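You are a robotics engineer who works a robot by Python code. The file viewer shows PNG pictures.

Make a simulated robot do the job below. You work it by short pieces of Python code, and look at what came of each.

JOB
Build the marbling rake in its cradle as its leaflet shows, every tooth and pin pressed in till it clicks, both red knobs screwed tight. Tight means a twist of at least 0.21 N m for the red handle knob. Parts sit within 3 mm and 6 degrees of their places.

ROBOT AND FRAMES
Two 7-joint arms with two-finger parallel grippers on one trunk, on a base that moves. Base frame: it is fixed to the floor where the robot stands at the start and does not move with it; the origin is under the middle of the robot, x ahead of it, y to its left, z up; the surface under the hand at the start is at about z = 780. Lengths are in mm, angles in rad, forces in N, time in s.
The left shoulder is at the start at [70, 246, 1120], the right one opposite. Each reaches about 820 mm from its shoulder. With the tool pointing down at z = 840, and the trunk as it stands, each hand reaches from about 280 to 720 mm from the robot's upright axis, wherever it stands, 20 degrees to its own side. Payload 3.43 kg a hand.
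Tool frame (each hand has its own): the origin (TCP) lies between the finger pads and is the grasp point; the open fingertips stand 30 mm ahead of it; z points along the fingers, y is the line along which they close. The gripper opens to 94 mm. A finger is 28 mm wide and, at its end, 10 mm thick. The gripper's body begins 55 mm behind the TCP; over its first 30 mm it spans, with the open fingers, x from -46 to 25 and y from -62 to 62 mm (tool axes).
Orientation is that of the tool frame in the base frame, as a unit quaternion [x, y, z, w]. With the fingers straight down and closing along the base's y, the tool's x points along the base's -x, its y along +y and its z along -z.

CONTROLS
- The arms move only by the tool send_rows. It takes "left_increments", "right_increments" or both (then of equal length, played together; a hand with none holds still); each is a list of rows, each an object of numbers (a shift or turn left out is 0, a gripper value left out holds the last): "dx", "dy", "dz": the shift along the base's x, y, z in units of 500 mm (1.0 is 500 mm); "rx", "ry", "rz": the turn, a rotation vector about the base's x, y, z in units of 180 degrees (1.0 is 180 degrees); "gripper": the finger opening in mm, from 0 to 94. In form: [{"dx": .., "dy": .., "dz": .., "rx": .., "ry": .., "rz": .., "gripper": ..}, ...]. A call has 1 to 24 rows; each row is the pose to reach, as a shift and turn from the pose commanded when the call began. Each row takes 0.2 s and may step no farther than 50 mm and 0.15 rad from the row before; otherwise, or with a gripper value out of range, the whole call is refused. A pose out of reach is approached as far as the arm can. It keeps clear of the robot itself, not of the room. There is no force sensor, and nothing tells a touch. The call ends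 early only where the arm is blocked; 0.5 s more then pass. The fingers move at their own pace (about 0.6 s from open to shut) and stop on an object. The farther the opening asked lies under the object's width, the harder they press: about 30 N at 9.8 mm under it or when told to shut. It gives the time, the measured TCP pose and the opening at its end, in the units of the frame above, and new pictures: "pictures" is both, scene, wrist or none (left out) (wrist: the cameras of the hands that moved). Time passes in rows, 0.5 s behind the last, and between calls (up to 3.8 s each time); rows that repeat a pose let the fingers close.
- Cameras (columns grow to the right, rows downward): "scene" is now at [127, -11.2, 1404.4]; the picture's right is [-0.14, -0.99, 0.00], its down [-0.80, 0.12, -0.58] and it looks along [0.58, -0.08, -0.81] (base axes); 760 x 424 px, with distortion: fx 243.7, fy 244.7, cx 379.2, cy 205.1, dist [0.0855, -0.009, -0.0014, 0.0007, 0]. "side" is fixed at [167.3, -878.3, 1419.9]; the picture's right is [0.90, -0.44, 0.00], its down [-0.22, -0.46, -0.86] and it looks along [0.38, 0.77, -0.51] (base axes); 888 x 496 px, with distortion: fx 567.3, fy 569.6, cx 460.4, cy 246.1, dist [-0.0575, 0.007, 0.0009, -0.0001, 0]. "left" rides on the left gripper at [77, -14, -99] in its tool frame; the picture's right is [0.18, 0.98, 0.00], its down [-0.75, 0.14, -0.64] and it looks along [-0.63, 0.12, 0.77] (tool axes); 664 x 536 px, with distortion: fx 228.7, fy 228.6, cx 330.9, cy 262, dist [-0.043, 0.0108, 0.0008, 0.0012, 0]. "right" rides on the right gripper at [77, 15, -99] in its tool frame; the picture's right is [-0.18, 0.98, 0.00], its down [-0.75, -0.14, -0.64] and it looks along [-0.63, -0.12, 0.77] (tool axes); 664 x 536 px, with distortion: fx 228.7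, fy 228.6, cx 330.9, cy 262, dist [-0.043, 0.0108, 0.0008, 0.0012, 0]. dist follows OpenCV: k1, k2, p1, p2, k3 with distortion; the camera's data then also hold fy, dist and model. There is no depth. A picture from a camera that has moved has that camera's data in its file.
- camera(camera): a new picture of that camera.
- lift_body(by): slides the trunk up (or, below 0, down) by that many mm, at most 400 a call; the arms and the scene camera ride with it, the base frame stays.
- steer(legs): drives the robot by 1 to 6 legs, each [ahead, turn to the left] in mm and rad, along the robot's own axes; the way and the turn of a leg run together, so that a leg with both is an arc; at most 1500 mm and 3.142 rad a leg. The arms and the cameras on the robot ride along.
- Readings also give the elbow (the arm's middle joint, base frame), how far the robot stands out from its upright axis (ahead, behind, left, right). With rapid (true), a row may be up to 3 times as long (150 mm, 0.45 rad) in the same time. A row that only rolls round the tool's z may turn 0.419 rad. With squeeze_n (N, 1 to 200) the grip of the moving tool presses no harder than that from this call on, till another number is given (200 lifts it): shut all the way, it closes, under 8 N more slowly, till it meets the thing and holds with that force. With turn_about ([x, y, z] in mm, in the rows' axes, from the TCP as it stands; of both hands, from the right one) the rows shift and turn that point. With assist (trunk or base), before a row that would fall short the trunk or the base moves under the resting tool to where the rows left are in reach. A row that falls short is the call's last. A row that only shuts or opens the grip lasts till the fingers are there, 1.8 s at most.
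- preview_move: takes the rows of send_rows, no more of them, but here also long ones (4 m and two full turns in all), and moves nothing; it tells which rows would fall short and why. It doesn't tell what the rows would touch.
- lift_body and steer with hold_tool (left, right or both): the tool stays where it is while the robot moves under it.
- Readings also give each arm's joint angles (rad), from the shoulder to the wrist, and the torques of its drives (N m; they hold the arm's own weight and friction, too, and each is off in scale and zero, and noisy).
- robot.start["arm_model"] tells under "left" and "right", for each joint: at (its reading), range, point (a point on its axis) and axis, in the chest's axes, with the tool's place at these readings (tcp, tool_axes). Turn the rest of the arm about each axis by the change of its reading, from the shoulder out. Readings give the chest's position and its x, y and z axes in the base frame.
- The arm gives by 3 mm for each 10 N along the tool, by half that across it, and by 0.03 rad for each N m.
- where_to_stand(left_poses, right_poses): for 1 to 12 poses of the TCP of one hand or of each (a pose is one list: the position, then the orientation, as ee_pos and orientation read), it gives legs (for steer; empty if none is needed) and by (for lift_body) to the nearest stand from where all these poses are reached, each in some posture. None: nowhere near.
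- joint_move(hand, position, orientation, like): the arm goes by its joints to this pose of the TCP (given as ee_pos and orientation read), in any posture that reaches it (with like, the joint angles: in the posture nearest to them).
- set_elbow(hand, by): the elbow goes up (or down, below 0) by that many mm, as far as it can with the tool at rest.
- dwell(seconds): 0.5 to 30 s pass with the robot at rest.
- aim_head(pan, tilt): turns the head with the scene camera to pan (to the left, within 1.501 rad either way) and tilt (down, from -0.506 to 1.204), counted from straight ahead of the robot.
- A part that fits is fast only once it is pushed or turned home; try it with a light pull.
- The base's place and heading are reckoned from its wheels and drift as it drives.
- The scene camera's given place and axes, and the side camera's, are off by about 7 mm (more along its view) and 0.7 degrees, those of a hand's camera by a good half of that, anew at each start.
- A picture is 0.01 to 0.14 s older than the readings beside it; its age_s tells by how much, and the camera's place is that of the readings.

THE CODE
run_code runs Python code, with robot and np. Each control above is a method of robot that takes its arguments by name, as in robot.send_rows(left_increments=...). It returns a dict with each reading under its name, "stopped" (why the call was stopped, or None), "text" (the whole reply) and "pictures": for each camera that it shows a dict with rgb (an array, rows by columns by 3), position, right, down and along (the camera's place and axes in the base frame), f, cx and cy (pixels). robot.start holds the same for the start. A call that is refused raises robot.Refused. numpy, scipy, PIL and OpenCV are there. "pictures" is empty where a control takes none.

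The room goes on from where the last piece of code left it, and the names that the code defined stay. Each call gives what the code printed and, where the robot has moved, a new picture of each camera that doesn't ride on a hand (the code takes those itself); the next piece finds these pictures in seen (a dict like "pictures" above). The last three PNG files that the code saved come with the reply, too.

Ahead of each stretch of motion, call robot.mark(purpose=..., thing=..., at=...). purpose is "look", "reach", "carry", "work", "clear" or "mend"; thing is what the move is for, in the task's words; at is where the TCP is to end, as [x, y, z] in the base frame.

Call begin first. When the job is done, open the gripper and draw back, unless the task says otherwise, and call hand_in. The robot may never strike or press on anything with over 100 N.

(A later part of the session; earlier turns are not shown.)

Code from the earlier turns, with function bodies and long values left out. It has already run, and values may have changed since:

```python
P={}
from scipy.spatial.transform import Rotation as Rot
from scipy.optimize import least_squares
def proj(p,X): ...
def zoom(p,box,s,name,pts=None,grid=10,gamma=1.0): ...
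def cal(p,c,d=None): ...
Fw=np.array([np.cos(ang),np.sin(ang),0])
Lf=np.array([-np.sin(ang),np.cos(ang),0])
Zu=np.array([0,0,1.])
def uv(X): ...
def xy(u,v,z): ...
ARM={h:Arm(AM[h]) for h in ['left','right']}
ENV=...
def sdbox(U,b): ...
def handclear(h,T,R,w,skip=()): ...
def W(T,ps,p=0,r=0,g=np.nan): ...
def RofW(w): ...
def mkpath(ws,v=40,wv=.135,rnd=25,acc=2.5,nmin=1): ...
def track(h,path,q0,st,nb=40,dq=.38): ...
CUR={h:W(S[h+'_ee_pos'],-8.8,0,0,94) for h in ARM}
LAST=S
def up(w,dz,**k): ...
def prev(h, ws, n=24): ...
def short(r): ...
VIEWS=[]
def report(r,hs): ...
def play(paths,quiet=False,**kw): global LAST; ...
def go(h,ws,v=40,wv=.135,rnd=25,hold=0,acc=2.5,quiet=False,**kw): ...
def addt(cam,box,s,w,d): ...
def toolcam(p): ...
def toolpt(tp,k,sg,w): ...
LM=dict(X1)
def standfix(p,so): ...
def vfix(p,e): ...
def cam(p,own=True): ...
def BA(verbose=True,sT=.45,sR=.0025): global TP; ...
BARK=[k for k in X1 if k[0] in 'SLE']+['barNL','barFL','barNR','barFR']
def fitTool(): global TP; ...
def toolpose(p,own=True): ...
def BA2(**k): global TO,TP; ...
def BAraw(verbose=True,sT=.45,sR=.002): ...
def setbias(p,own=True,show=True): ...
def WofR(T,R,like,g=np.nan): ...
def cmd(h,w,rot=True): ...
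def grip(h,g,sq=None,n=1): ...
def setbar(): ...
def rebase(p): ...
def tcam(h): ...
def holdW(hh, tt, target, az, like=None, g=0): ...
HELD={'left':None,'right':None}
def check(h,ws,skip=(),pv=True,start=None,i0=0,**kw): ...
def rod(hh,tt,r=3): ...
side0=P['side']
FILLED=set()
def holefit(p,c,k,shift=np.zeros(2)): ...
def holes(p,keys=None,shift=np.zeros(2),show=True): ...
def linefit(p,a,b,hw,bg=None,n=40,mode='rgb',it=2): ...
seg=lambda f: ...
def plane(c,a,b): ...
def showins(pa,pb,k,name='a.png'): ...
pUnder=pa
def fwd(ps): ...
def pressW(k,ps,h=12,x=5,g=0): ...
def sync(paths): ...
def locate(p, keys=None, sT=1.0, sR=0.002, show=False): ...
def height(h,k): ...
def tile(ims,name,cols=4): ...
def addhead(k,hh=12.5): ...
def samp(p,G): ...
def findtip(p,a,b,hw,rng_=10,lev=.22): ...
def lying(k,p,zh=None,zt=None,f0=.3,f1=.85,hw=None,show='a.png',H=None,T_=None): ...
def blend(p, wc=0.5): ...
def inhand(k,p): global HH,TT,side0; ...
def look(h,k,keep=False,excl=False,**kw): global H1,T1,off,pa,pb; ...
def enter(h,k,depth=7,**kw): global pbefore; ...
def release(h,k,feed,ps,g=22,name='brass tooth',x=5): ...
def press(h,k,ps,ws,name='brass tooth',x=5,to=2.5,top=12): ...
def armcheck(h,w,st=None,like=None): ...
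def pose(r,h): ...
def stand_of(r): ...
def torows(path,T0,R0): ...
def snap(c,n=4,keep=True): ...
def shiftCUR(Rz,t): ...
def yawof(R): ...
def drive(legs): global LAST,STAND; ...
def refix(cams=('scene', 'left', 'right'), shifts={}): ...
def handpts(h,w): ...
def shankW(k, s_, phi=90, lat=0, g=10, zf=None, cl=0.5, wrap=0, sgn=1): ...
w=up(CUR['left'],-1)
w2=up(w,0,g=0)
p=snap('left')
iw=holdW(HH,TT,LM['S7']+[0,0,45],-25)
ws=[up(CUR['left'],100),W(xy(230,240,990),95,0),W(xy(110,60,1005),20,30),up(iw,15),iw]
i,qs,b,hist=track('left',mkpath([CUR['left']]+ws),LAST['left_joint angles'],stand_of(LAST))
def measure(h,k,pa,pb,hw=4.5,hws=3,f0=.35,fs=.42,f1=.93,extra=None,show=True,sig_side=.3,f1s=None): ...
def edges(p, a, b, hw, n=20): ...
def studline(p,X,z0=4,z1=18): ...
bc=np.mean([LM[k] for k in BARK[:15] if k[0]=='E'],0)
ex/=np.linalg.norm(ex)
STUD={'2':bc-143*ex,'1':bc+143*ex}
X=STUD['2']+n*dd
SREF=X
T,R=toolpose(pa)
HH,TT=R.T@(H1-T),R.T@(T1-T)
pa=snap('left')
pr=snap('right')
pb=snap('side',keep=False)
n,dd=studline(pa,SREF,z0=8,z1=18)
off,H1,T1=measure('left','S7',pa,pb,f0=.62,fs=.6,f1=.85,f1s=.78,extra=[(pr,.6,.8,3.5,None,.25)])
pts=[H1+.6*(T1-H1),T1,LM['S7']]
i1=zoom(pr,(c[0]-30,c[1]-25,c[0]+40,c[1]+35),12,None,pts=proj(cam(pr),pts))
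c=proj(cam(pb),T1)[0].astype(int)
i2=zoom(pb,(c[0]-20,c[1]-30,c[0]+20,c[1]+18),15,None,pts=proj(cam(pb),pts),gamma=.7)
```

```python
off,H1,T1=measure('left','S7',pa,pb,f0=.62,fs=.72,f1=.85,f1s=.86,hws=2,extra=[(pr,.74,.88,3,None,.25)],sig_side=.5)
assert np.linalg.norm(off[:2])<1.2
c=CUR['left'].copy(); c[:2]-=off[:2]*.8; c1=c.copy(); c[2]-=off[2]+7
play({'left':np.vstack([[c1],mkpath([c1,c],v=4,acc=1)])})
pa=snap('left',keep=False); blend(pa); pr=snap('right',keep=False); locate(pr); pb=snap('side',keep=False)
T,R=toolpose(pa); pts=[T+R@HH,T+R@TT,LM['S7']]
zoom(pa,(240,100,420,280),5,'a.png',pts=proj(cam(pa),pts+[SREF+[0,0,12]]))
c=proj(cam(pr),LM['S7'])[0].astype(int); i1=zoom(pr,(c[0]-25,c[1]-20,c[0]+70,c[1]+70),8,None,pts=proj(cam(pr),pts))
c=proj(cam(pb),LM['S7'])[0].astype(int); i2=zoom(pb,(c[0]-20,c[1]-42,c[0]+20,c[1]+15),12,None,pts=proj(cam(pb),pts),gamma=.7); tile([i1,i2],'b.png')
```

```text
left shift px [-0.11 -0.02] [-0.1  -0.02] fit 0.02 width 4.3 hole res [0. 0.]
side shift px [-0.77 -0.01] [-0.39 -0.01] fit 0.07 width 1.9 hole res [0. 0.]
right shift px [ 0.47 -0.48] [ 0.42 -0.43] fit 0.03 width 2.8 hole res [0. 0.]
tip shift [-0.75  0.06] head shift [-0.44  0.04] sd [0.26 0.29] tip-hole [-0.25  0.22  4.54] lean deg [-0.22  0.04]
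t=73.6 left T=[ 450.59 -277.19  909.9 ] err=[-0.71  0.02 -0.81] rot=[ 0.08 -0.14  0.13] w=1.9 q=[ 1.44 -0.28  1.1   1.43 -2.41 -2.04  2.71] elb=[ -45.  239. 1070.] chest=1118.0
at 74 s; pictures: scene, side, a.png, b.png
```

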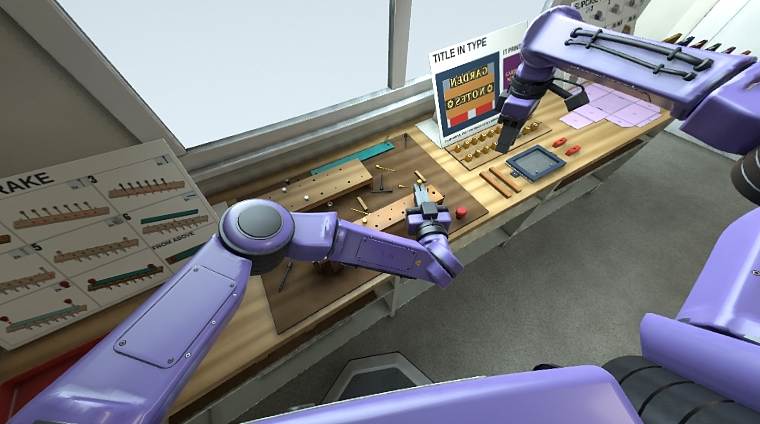

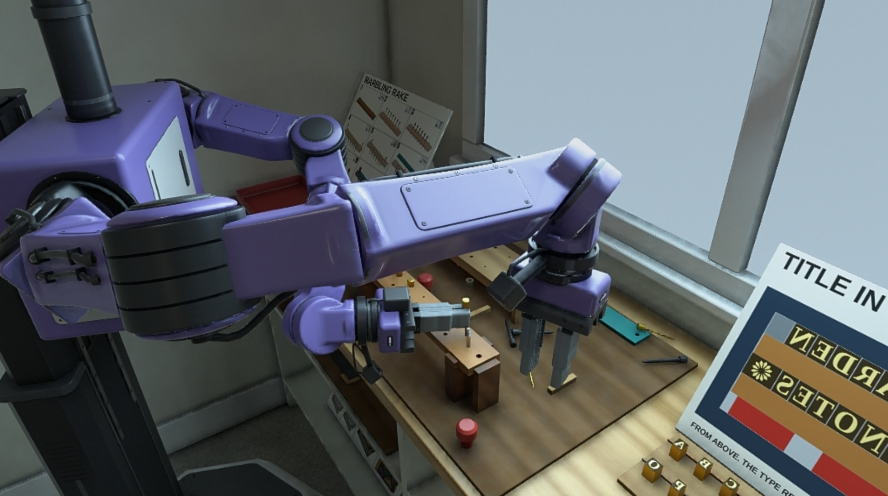

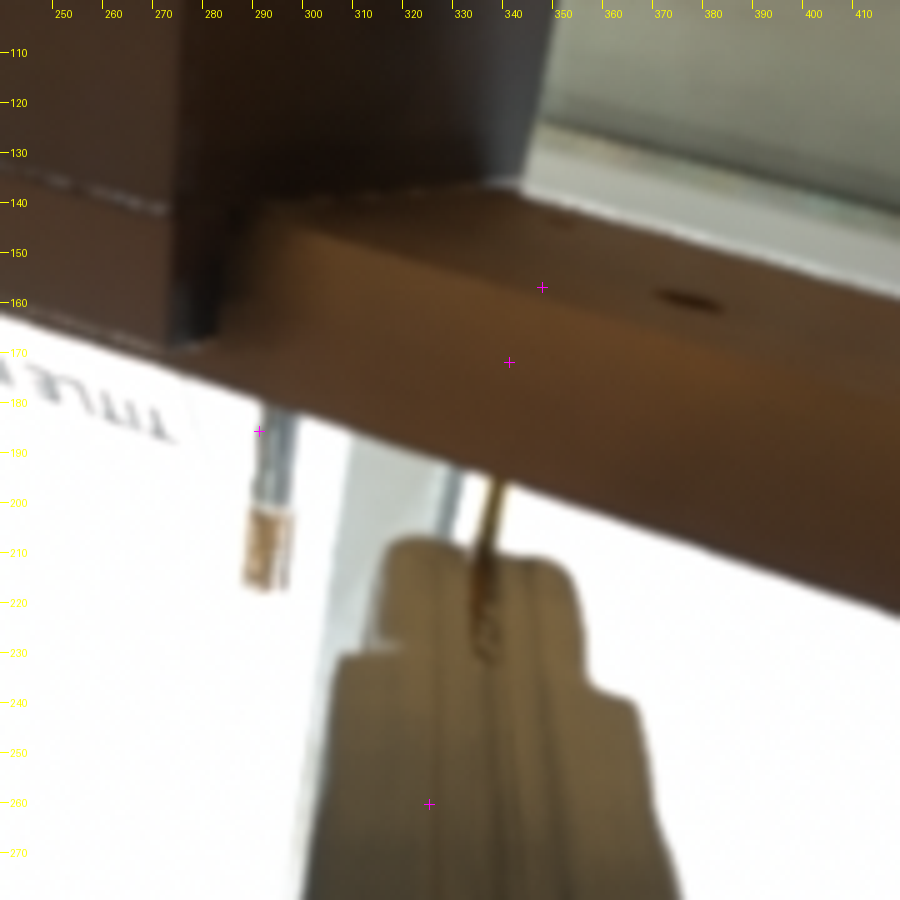

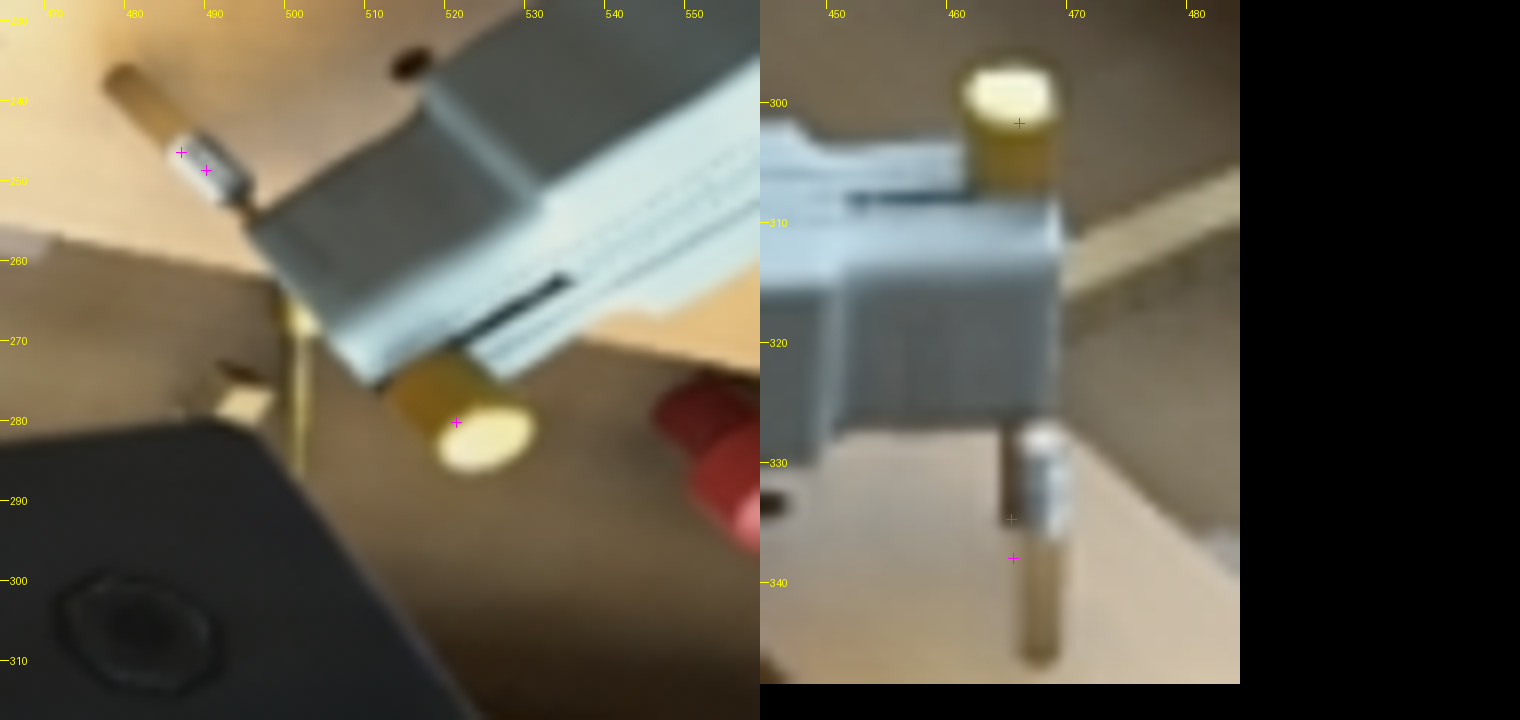

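```python
for i in '12':
    c=uv(STUD[i]); ENV['stud'+i]=(c[0]-3,c[0]+3,c[1]-3,c[1]+3,c[2],c[2]+32)
for ps in (-20,0,30,60): w=pressW('S7',ps); print(ps,handclear('left',w[:3],RofW(w),0))
c=up(CUR['left'],-11); print(handclear('left',c[:3],RofW(c),10))
go('left',[c],v=6,acc=1.5,hold=1,quiet=True); grip('left',10); HELD['left']=None; FILLED.add('S7')
top=56.5; ps=30; w0=CUR['left']; w1=w0.copy(); w1[:3]+=-fwd(w0[3])*14+[0,0,6]; w2=up(w1,42); pw=pressW('S7',ps,top+6)
mid=(w2+up(pw,10))/2; mid[2]+=12; mid[6]=0
ws=[w1,w2,mid,up(pw,10),pw]
ENV['tmp']=tuple(np.repeat(uv(LM['S7']),2)+[-6,6,-6,6,top-12,top]); check('left',ws,i0=0,rnd=8); del ENV['tmp']
pr=snap('right',keep=False); pb=snap('side',keep=False)
c=proj(cam(pr),LM['S7'])[0].astype(int); i1=zoom(pr,(c[0]-25,c[1]-20,c[0]+70,c[1]+70),8,None,pts=proj(cam(pr),[LM['S7']+[0,0,top]]))
c=proj(cam(pb),LM['S7'])[0].astype(int); i2=zoom(pb,(c[0]-20,c[1]-42,c[0]+20,c[1]+15),12,None,pts=proj(cam(pb),[LM['S7']+[0,0,top]]),gamma=.7); tile([i1,i2],'b.png')
```

```text
-20 ((np.float64(5.1), 'stud2'), (np.float64(65.0), 'stud2'))
0 ((np.float64(3.3), 'stud2'), (np.float64(65.0), 'stud2'))
30 ((np.float64(8.5), 'stud2'), (np.float64(65.0), 'stud2'))
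60 ((np.float64(12.4), 'bar'), (np.float64(65.1), 'stud2'))
((np.float64(6.8), 'stud2'), (np.float64(13.7), 'bar'))
t=75.6 left T=[ 450.79 -276.99  899.3 ] err=[-0.51  0.22 -0.41] rot=[ 0.17 -0.07  0.06] w=10.8 q=[ 1.43 -0.29  1.08  1.41 -2.42 -2.03  2.72] elb=[ -48.  235. 1065.] chest=1118.0 
18 rows; fingers 1.2 tmp @0; body 20.7 bar @0 row 10, 11, 12, 13, 14, 15 (row 10: joint 2 at its end (1 is at the shoulder); short by 2.0 mm and 0.122 rad; no clear postur
at 76 s; pictures: scene, side, b.png
```

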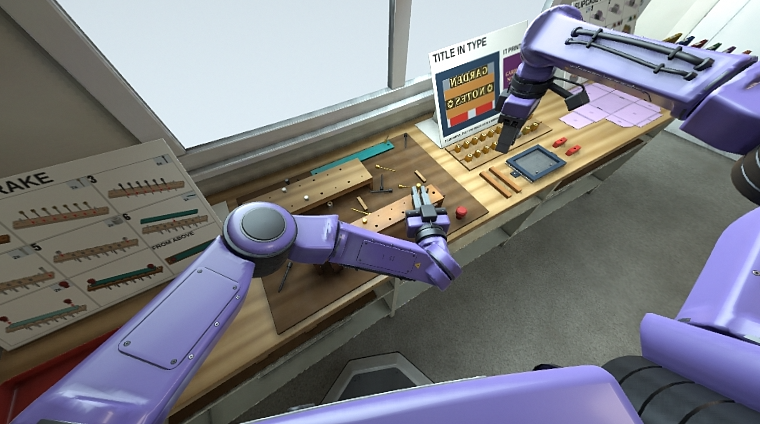

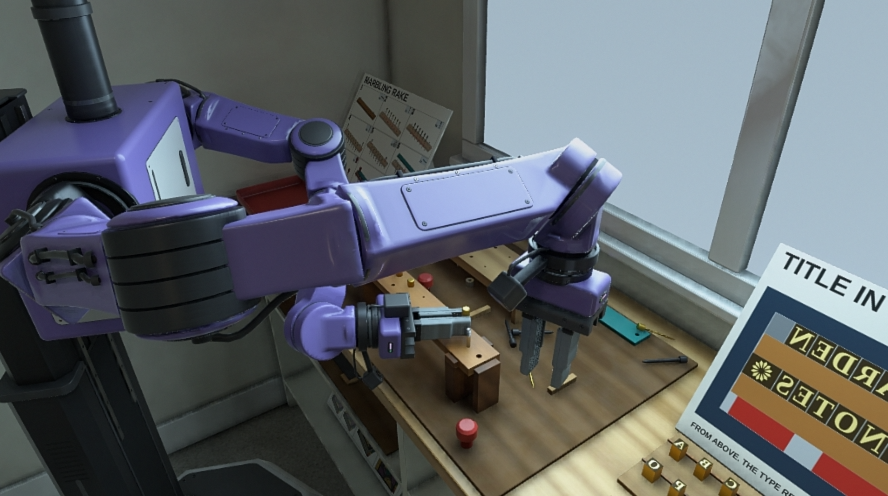

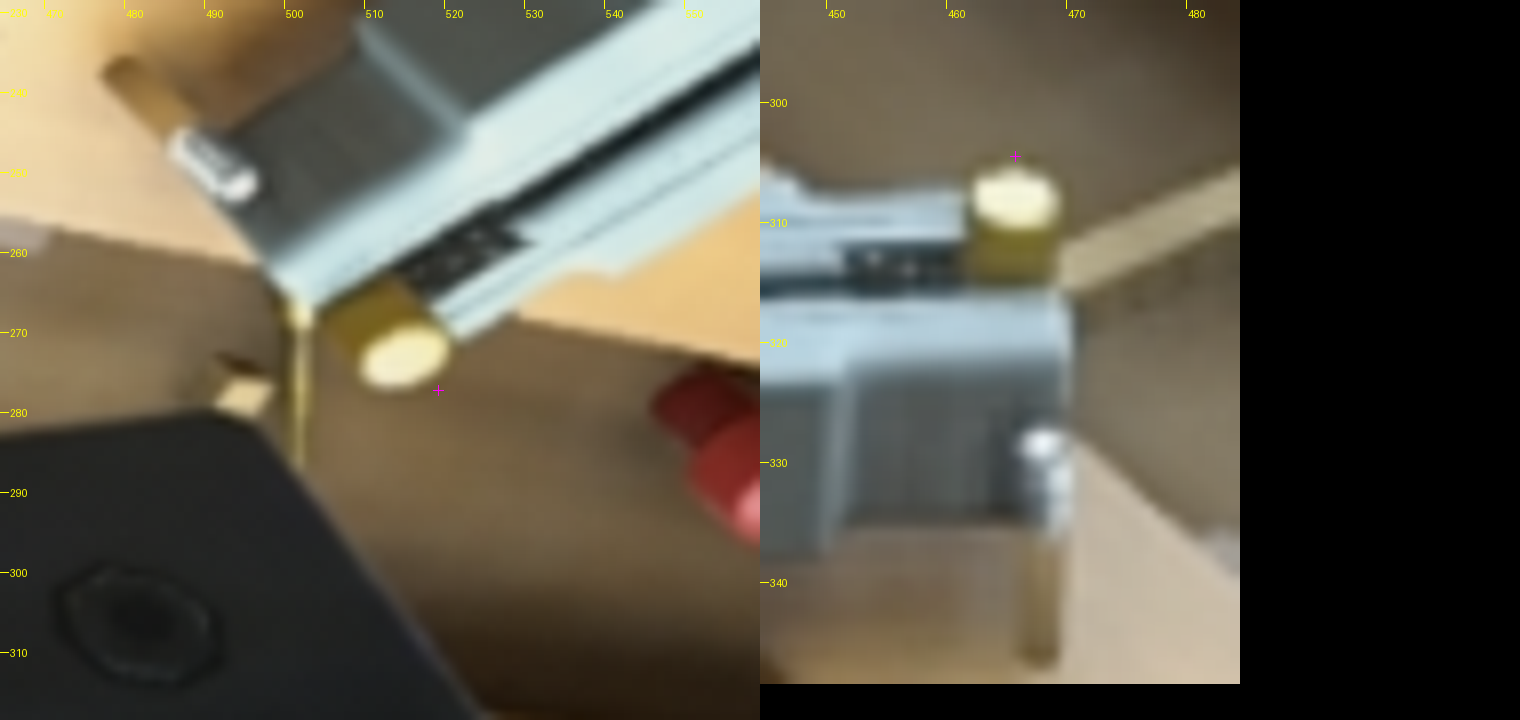

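```python
from matplotlib.path import Path as MPath
```

```text
Traceback (most recent call last):
  File "code52", line 2, in <module>
    from matplotlib.path import Path as MPath
ModuleNotFoundError: No module named 'matplotlib'
at 76 s; pictures: none, as the robot has not moved
```

```python
def viewat(h,w):
    t=tcam(h); R=RofW(w); q=dict(t); q['position']=w[:3]+R@t['position']
    for k in('right','down','along'): q[k]=R@t[k]
    return q
def hidden(h,w,X):
    # does the hand's own body or a finger hide X from its camera?
    R=RofW(w); o=tcam(h)['position']; x=R.T@(X-w[:3]); S_=o+np.linspace(.05,1,120)[:,None]*(x-o); g=w[6]
    d=np.min([sdbox(S_,b) for b in [(-46,25,-50,50,-110,-55),(-14,14,g/2,g/2+17,-55,30),(-14,14,-g/2-17,-g/2,-55,30)]],0); return d.min()
def sees(h,w,X,d):
    c=viewat(h,w); u=proj(c,[X,X+d,X+[0,0,1]]); a=u[2]-u[0]; a/=np.linalg.norm(a); e=u[1]-u[0]
    return u[0].round(),round(hidden(h,w,X),1),round(1/abs(e[0]*a[1]-e[1]*a[0]),2)
for w in [W(xy(-10,150,965),-15,0,0,10),W(xy(-10,150,985),0,0,0,10),W(xy(-20,150,975),-20,15,0,10),W(xy(-20,140,975),0,0,20,10),W(xy(-20,140,975),0,0,-20,10),W(xy(-30,130,965),-40,30,0,10)]:
    print(w[3:6],[sees('left',w,LM[k]+[0,0,20],fwd(35)) for k in('S4','S5','S6')])
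top=50
w0=CUR['left']; w1=w0.copy(); w1[:3]+=-fwd(w0[3])*16
wsL=[w1,up(w1,55),W(xy(-30,40,1000),-25,35),W(xy(-10,110,1000),-25,10)]
ENV['tmp']=tuple(np.repeat(uv(LM['S7']),2)+[-6,6,-6,6,top-12,top]); check('left',wsL,i0=2,rnd=8); del ENV['tmp']
pw=pressW('S7',35,top+7); check('right',[up(pw,25),pw],pv=False)
```

```text
[-15.   0.   0.] [(array([164., 238.]), np.float64(12.7), np.float64(0.8)), (array([124., 241.]), np.float64(15.0), np.float64(0.8)), (array([ 86., 244.]), np.float64(19.0), np.float64(0.81))]
[0. 0. 0.] [(array([152., 186.]), np.float64(25.5), np.float64(0.73)), (array([103., 179.]), np.float64(28.2), np.float64(0.7)), (array([ 52., 171.]), np.float64(32.0), np.float64(0.68))]
[-20.  15.   0.] [(array([189., 220.]), np.float64(17.8), np.float64(0.88)), (array([156., 225.]), np.float64(16.2), np.float64(0.87)), (array([126., 228.]), np.float64(17.3), np.float64(0.87))]
[ 0.  0. 20.] [(array([ 85., 234.]), np.float64(20.6), np.float64(0.52)), (array([ -2., 237.]), np.float64(26.4), np.float64(0.42)), (array([-135.,  240.]), np.float64(30.5), np.float64(0.33))]
[  0.   0. -20.] [(array([223., 190.]), np.float64(26.7), np.float64(0.94)), (array([191., 180.]), np.float64(28.1), np.float64(0.96)), (array([162., 170.]), np.float64(29.3), np.float64(0.98))]
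[-40.  30.   0.] [(array([254., 225.]), np.float64(17.9), np.float64(1.06)), (array([231., 231.]), np.float64(16.6), np.float64(1.12)), (array([212., 237.]), np.float64(14.3), np.float64(1.19))]
15 rows; fingers 12.4 tmp @2; body 62.2 bar @2 OK
9 rows; fingers 26.7 stud2 @8; body 110.0 stud2 @8
at 76 s; pictures: scene, side
```

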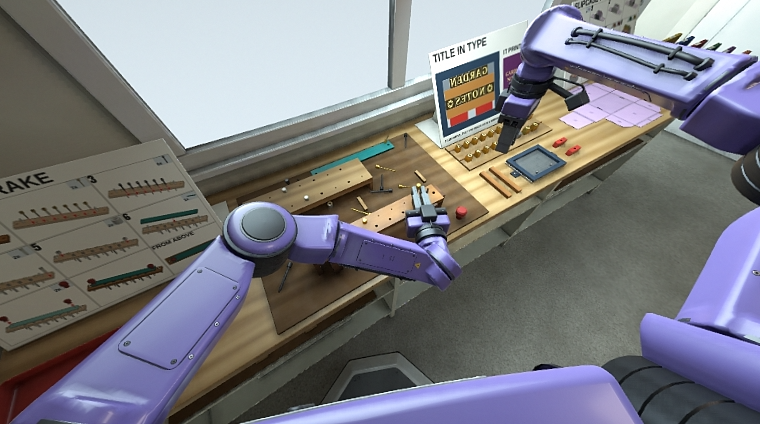

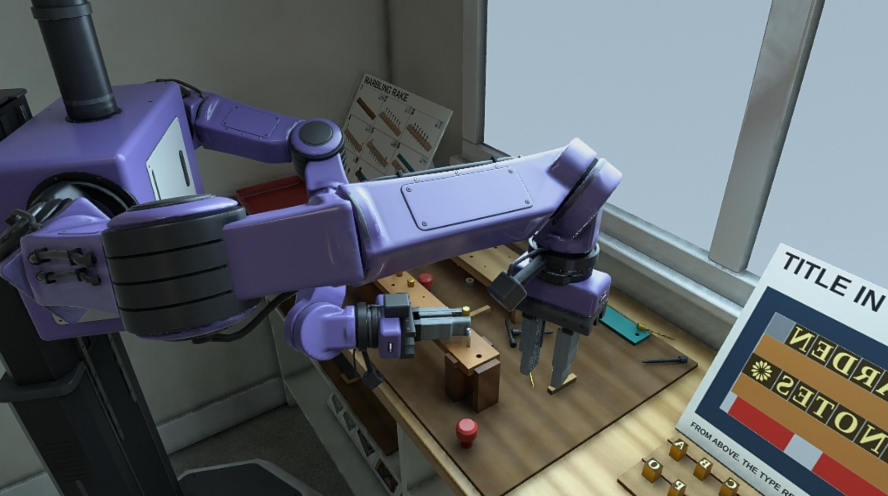

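```python
wsL=[w1,up(w1,55),W(xy(-30,50,990),-22,35),W(xy(-10,150,972),-12,0)]
check('left',wsL,i0=2,rnd=8)
robot.mark(purpose='clear',thing='brass tooth',at=wsL[-1][:3].tolist())
pl=mkpath([CUR['left']]+wsL,rnd=8); pr_=mkpath([CUR['right'],up(pw,25),pw],rnd=15); pr_=np.vstack([[CUR['right']]*(len(pl)-4),pr_]); print(len(pl),len(pr_))
play({'left':pl,'right':pr_})
p=locate(snap('right'),show=True); setbias(p); pl=locate(snap('left'))
pts=[LM['S7']+[0,0,top],LM['S7']]
c=proj(cam(pl),pts[0])[0].astype(int); i1=zoom(pl,(max(0,c[0]-45),c[1]-55,max(0,c[0]-45)+110,c[1]+45),7,None,pts=proj(cam(pl),pts))
i2=zoom(p,(280,150,390,250),7,None,pts=proj(cam(p),pts)); tile([i1,i2],'a.png')
```

```text
16 rows; fingers 33.6 stud2 @2; body 64.5 bar @2 OK
16 21
t=80.5 left T=[406.31 -19.1  971.9 ] err=[-1.86 -0.8  -0.1 ] rot=[ 0.11 -0.23 -0.35] w=10.9 q=[ 1.47  0.63  1.79  2.06 -0.8  -2.19  2.35] elb=[  32.  477. 1099.] chest=1120.4 
t=80.5 right T=[ 477.59 -281.34  959.8 ] err=[-0.6   0.48  1.38] rot=[-0.09  0.21 -0.12] w=0.0 q=[ 2.03  0.65  1.07  1.66 -0.74 -1.6   0.36] elb=[-281. -251. 1215.] chest=1120.4 
{'S1': [0.4, 2.6], 'S4': [1.1, 2.0], 'S5': [1.4, 1.5], 'S6': [1.3, 1.0], 'L3': [3.7, 5.2], 'L4': [3.6, 4.5], 'L5': [3.2, 3.8], 'L6': [2.3, 2.9], 'E1': [1.1, 4.5], 'E2': [0.0, -0.3]}
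bias [ 0.28  0.53 -2.06] [-0.08  0.07  0.43] true-reading [ 0.88  0.04 -3.45]
at 80 s; pictures: scene, side, a.png
```

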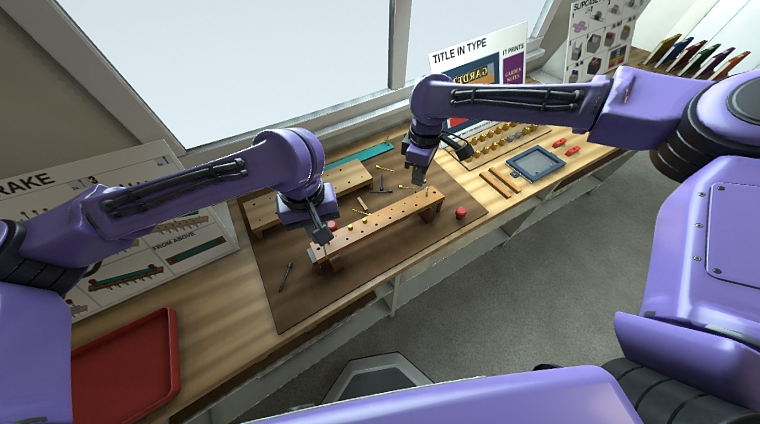

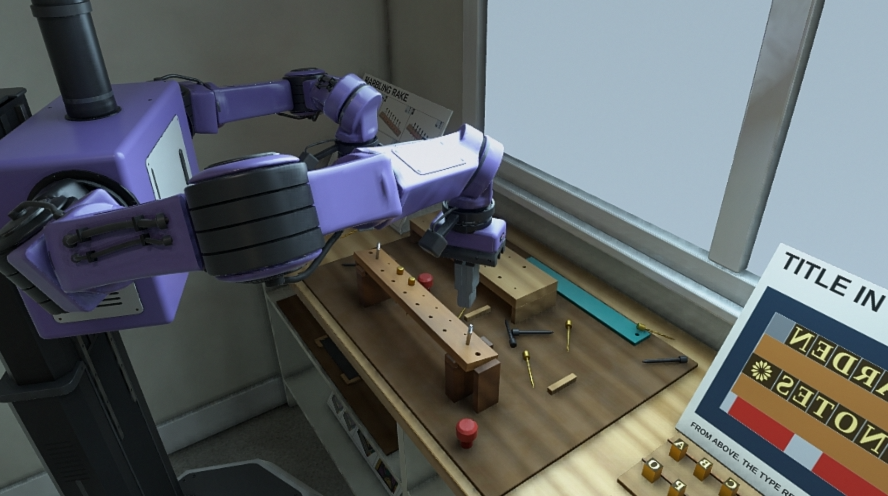

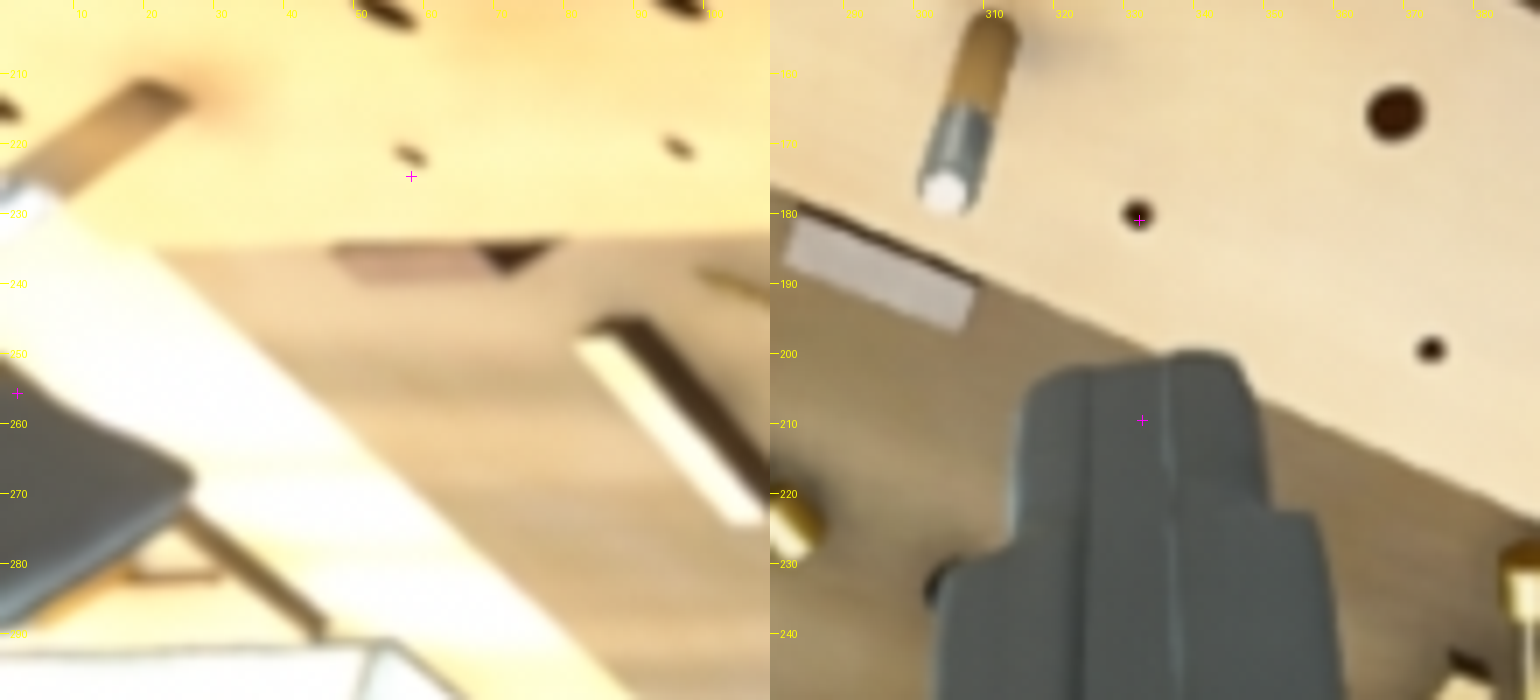

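```python
pb=snap('side',keep=False)
zoom(pl,(0,0,664,400),2.6,'a.png',grid=20,pts=proj(cam(pl),[LM[k] for k in BARK]))
tile([zoom(pb,(340,225,520,420),5,None,gamma=.7),zoom(P['side'],(340,225,520,420),5,None,gamma=.7)],'b.png')
zoom(p,(0,0,664,400),2.6,'c.png',grid=20)
```

```text
at 80 s; pictures: a.png, b.png, c.png
```

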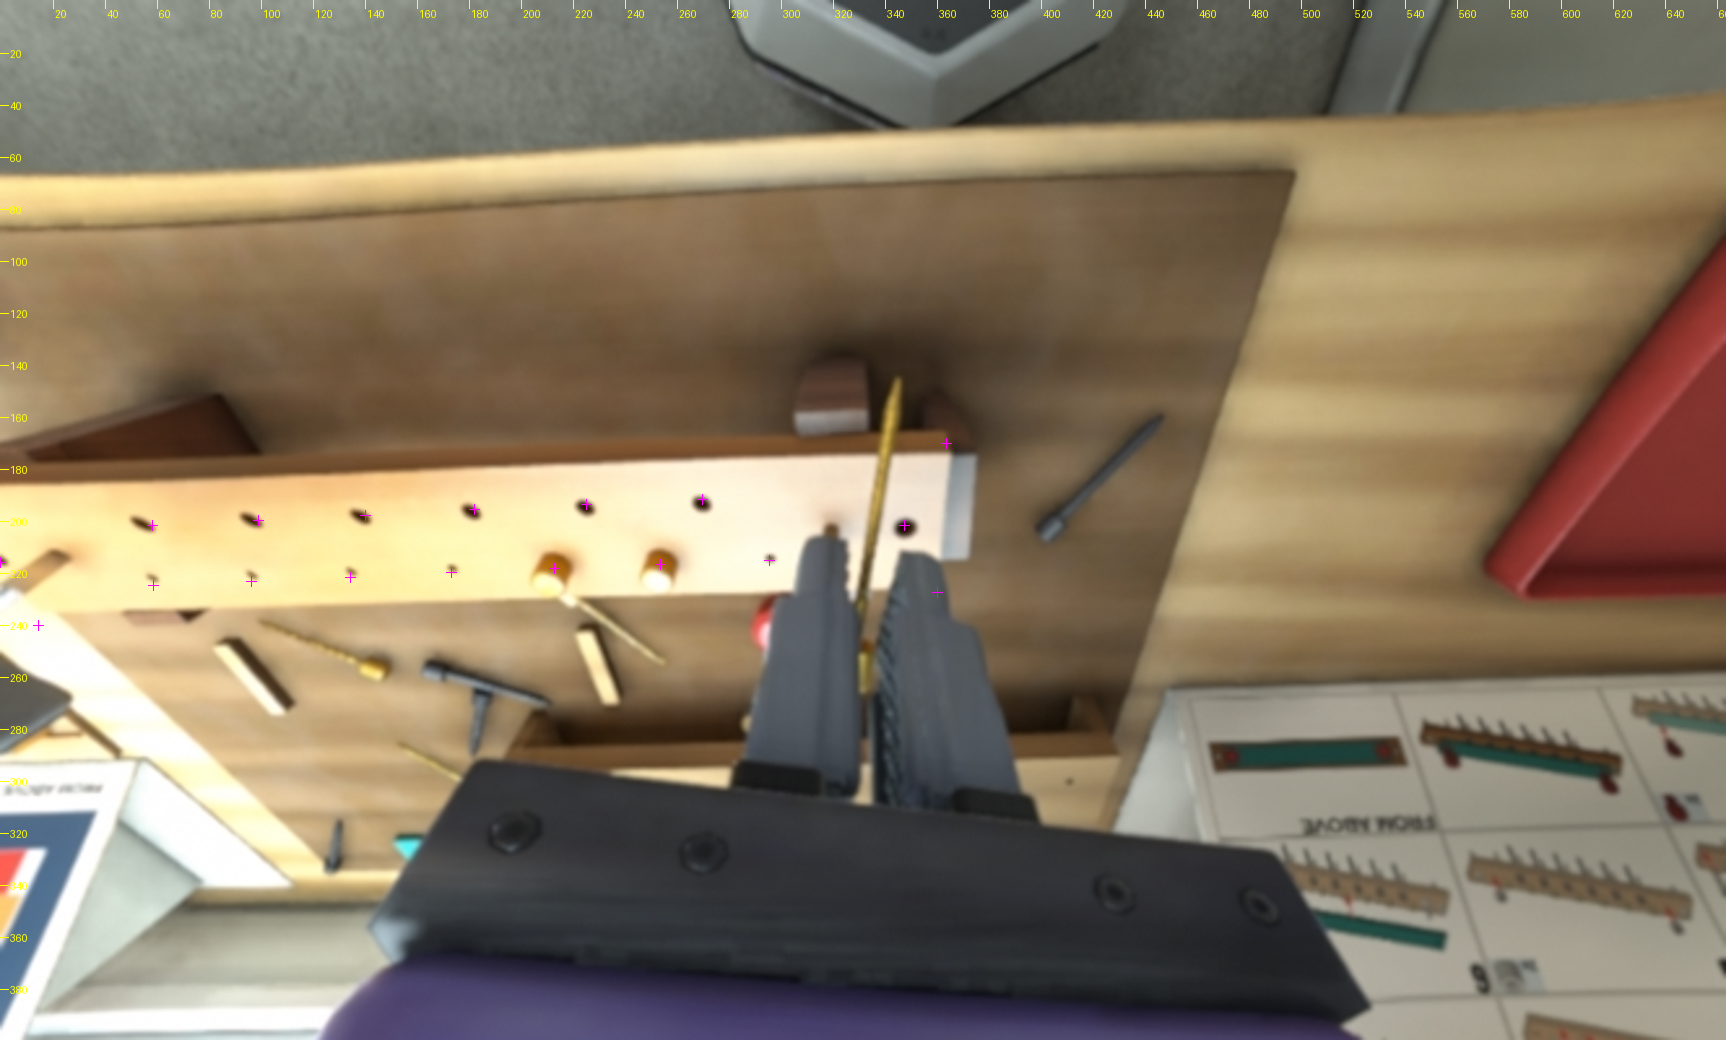

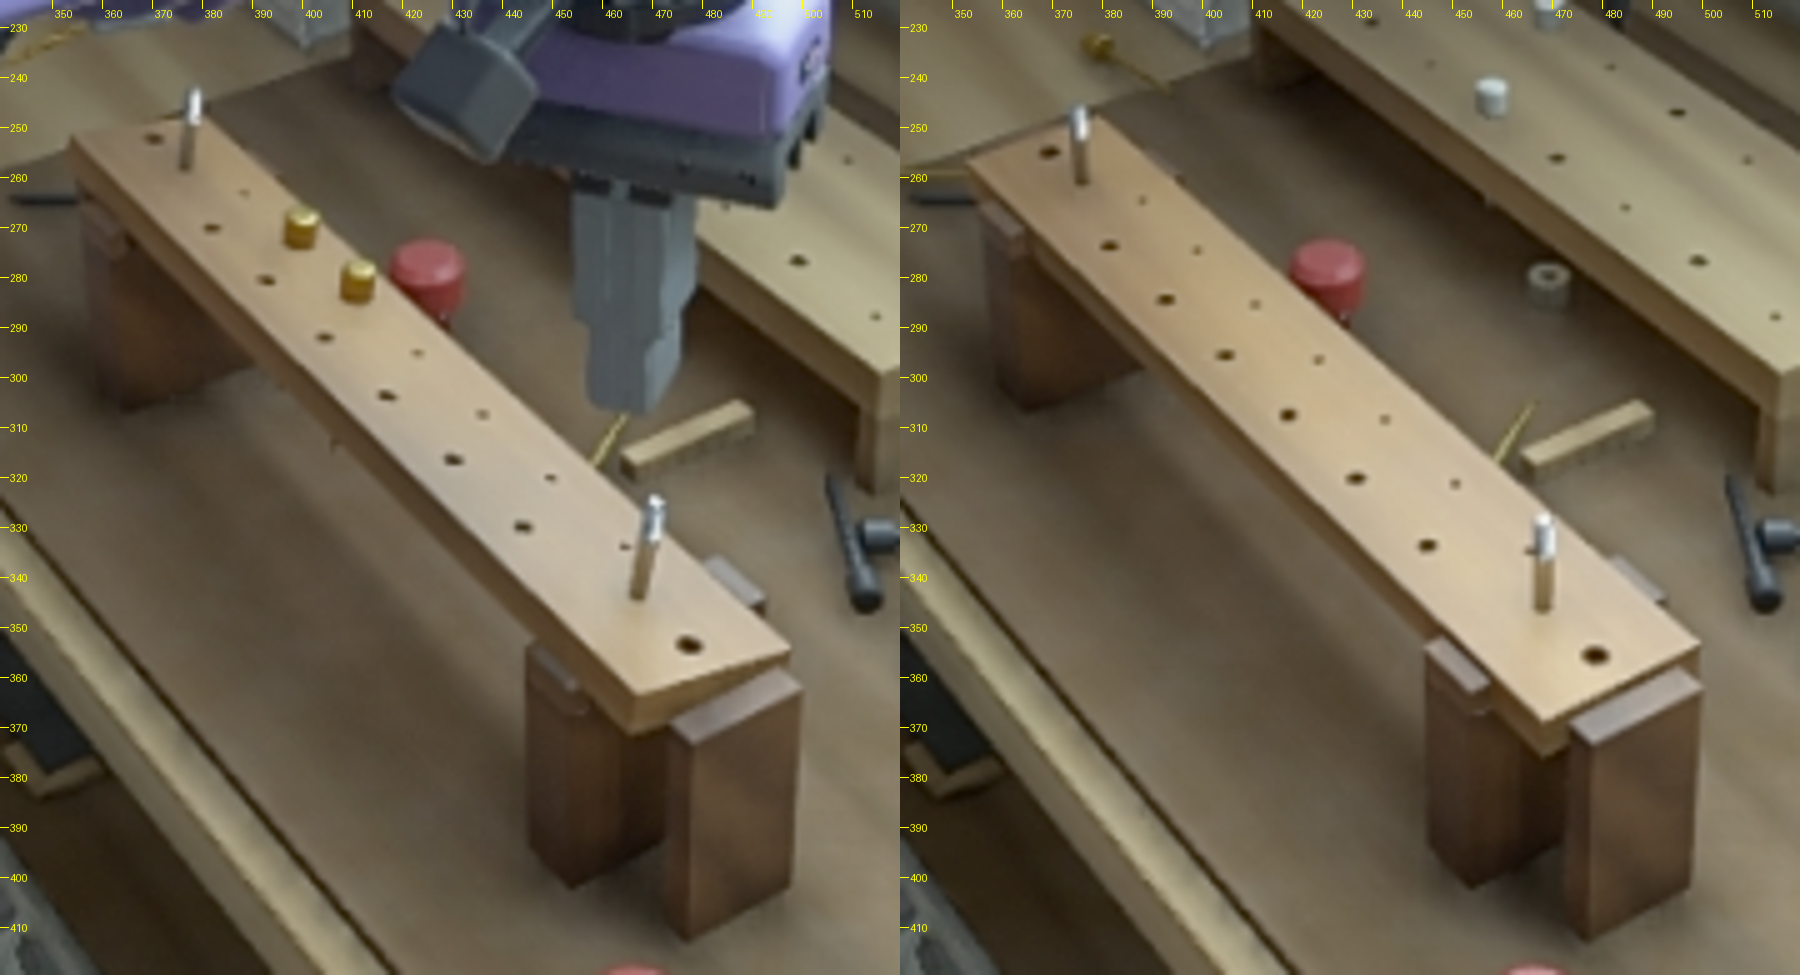

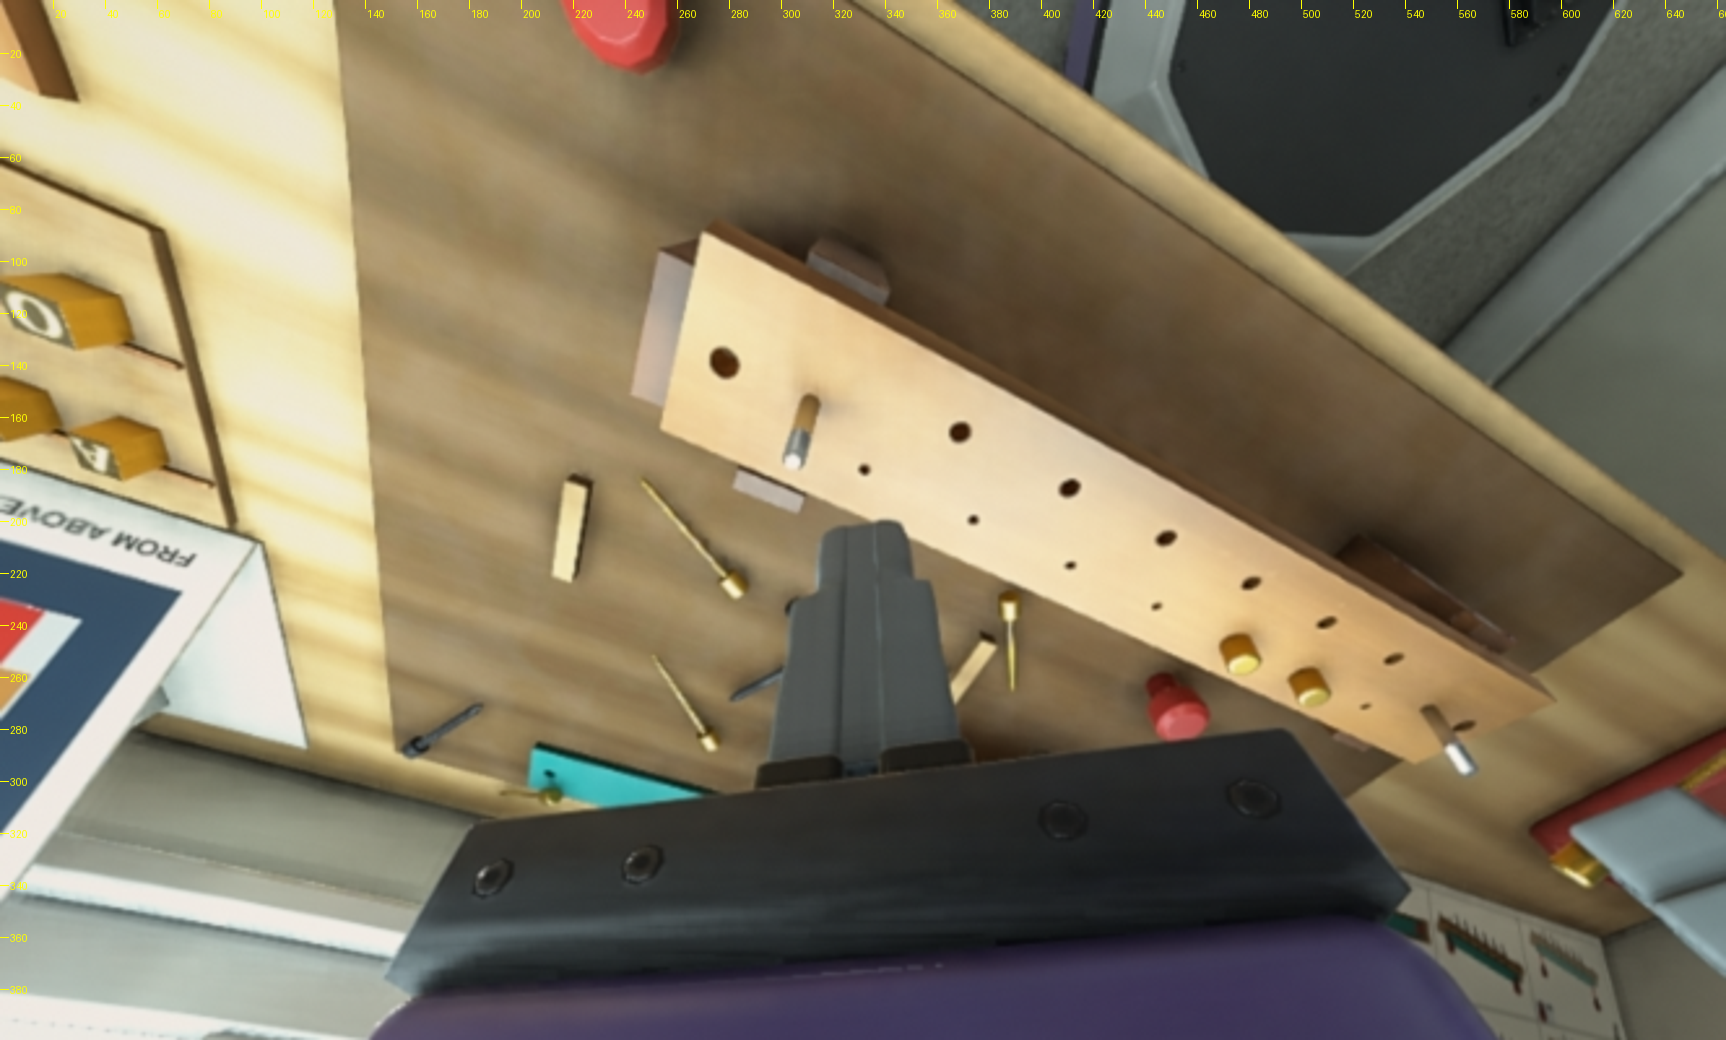

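```python
# these two pictures saw a moved bar: keep them out of the camera fit
for v in VIEWS[-2:]: v['obs']={}; v['e']=np.zeros(6)
pr=p; blend(pr); blend(pl)
HK=BARK[:15]; BAR0={k:LM[k].copy() for k in HK}; bc0=(BAR0['E1']+BAR0['E2'])/2
def barpts(y): return {k:bc0+y[:3]+Rot.from_rotvec(y[3:]).apply(BAR0[k]-bc0) for k in HK}
def barfit(ps,y0=np.zeros(6),show=True,sT=.6):
    y=np.array(y0,float); save={k:LM[k].copy() for k in HK}
    for it in range(3):
        LM.update(barpts(y))
        for p in ps: p['obs']={}; holes(p,show=False)
        def f(x):
            B=barpts(x[:6]); r=[x[:3]/20,x[3:6]/.3]
            for j,p in enumerate(ps):
                e=x[6+6*j:12+6*j]; r+=[e[:3]/sT,e[3:]/.002]
                if p['obs']:
                    q=((proj(vfix(cal(p,p['cam']),e),[B.get(k,LM[k]) for k in p['obs']])-np.array(list(p['obs'].values())))/.25).ravel(); r.append(q/(1+(q/3)**2)**.25)
            return np.concatenate(r)
        s=least_squares(f,np.r_[y,np.concatenate([p.get('e',np.zeros(6)) for p in ps])],x_scale='jac'); y=s.x[:6]
        for j,p in enumerate(ps):
            if p['cam'] in ARM: p['e']=s.x[6+6*j:12+6*j]
    LM.update(save)
    if show: print('n',[len(p['obs']) for p in ps],'rms',np.sqrt(np.mean(s.fun**2)).round(2),'shift u,v,z',(y[:3]@Fw).round(2),(y[:3]@Lf).round(2),y[2].round(2),'turn about u,v,z',np.degrees([y[3:]@Fw,y[3:]@Lf,y[5]]))
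    return y
y=barfit([pb,pl,pr],np.r_[-2*Fw+[0,0,4],Lf*.18])
Rb=Rot.from_rotvec(y[3:])
for nm,(u_,v_,z_) in dict(NRbot=(-28,-143,-16),NLbot=(-28,143,-16),FRbot=(28,-143,-16),FLbot=(28,143,-16),Ntop=(-28,0,0)).items(): print(nm,uv(bc0+y[:3]+Rb.apply(u_*Fw+v_*Lf+z_*Zu))-uv(bc0))
zoom(pl,(270,120,400,290),6,'a.png'); zoom(pr,(560,270,664,370),9,'b.png'); zoom(pUnder,(400,130,620,250),7,'c.png',gamma=.6)
```

```text
n [14, 12, 12] rms 0.39 shift u,v,z -0.2 0.01 5.03 turn about u,v,z [-0.09 10.97 -0.74]
NRbot [ -32.55 -142.61   -4.96]
NLbot [-28.91 143.36  -5.75]
FRbot [  22.42 -143.34  -15.61]
FLbot [ 26.07 142.63 -16.4 ]
Ntop [-27.68   0.38  10.36]
at 80 s; pictures: a.png, b.png, c.png
```

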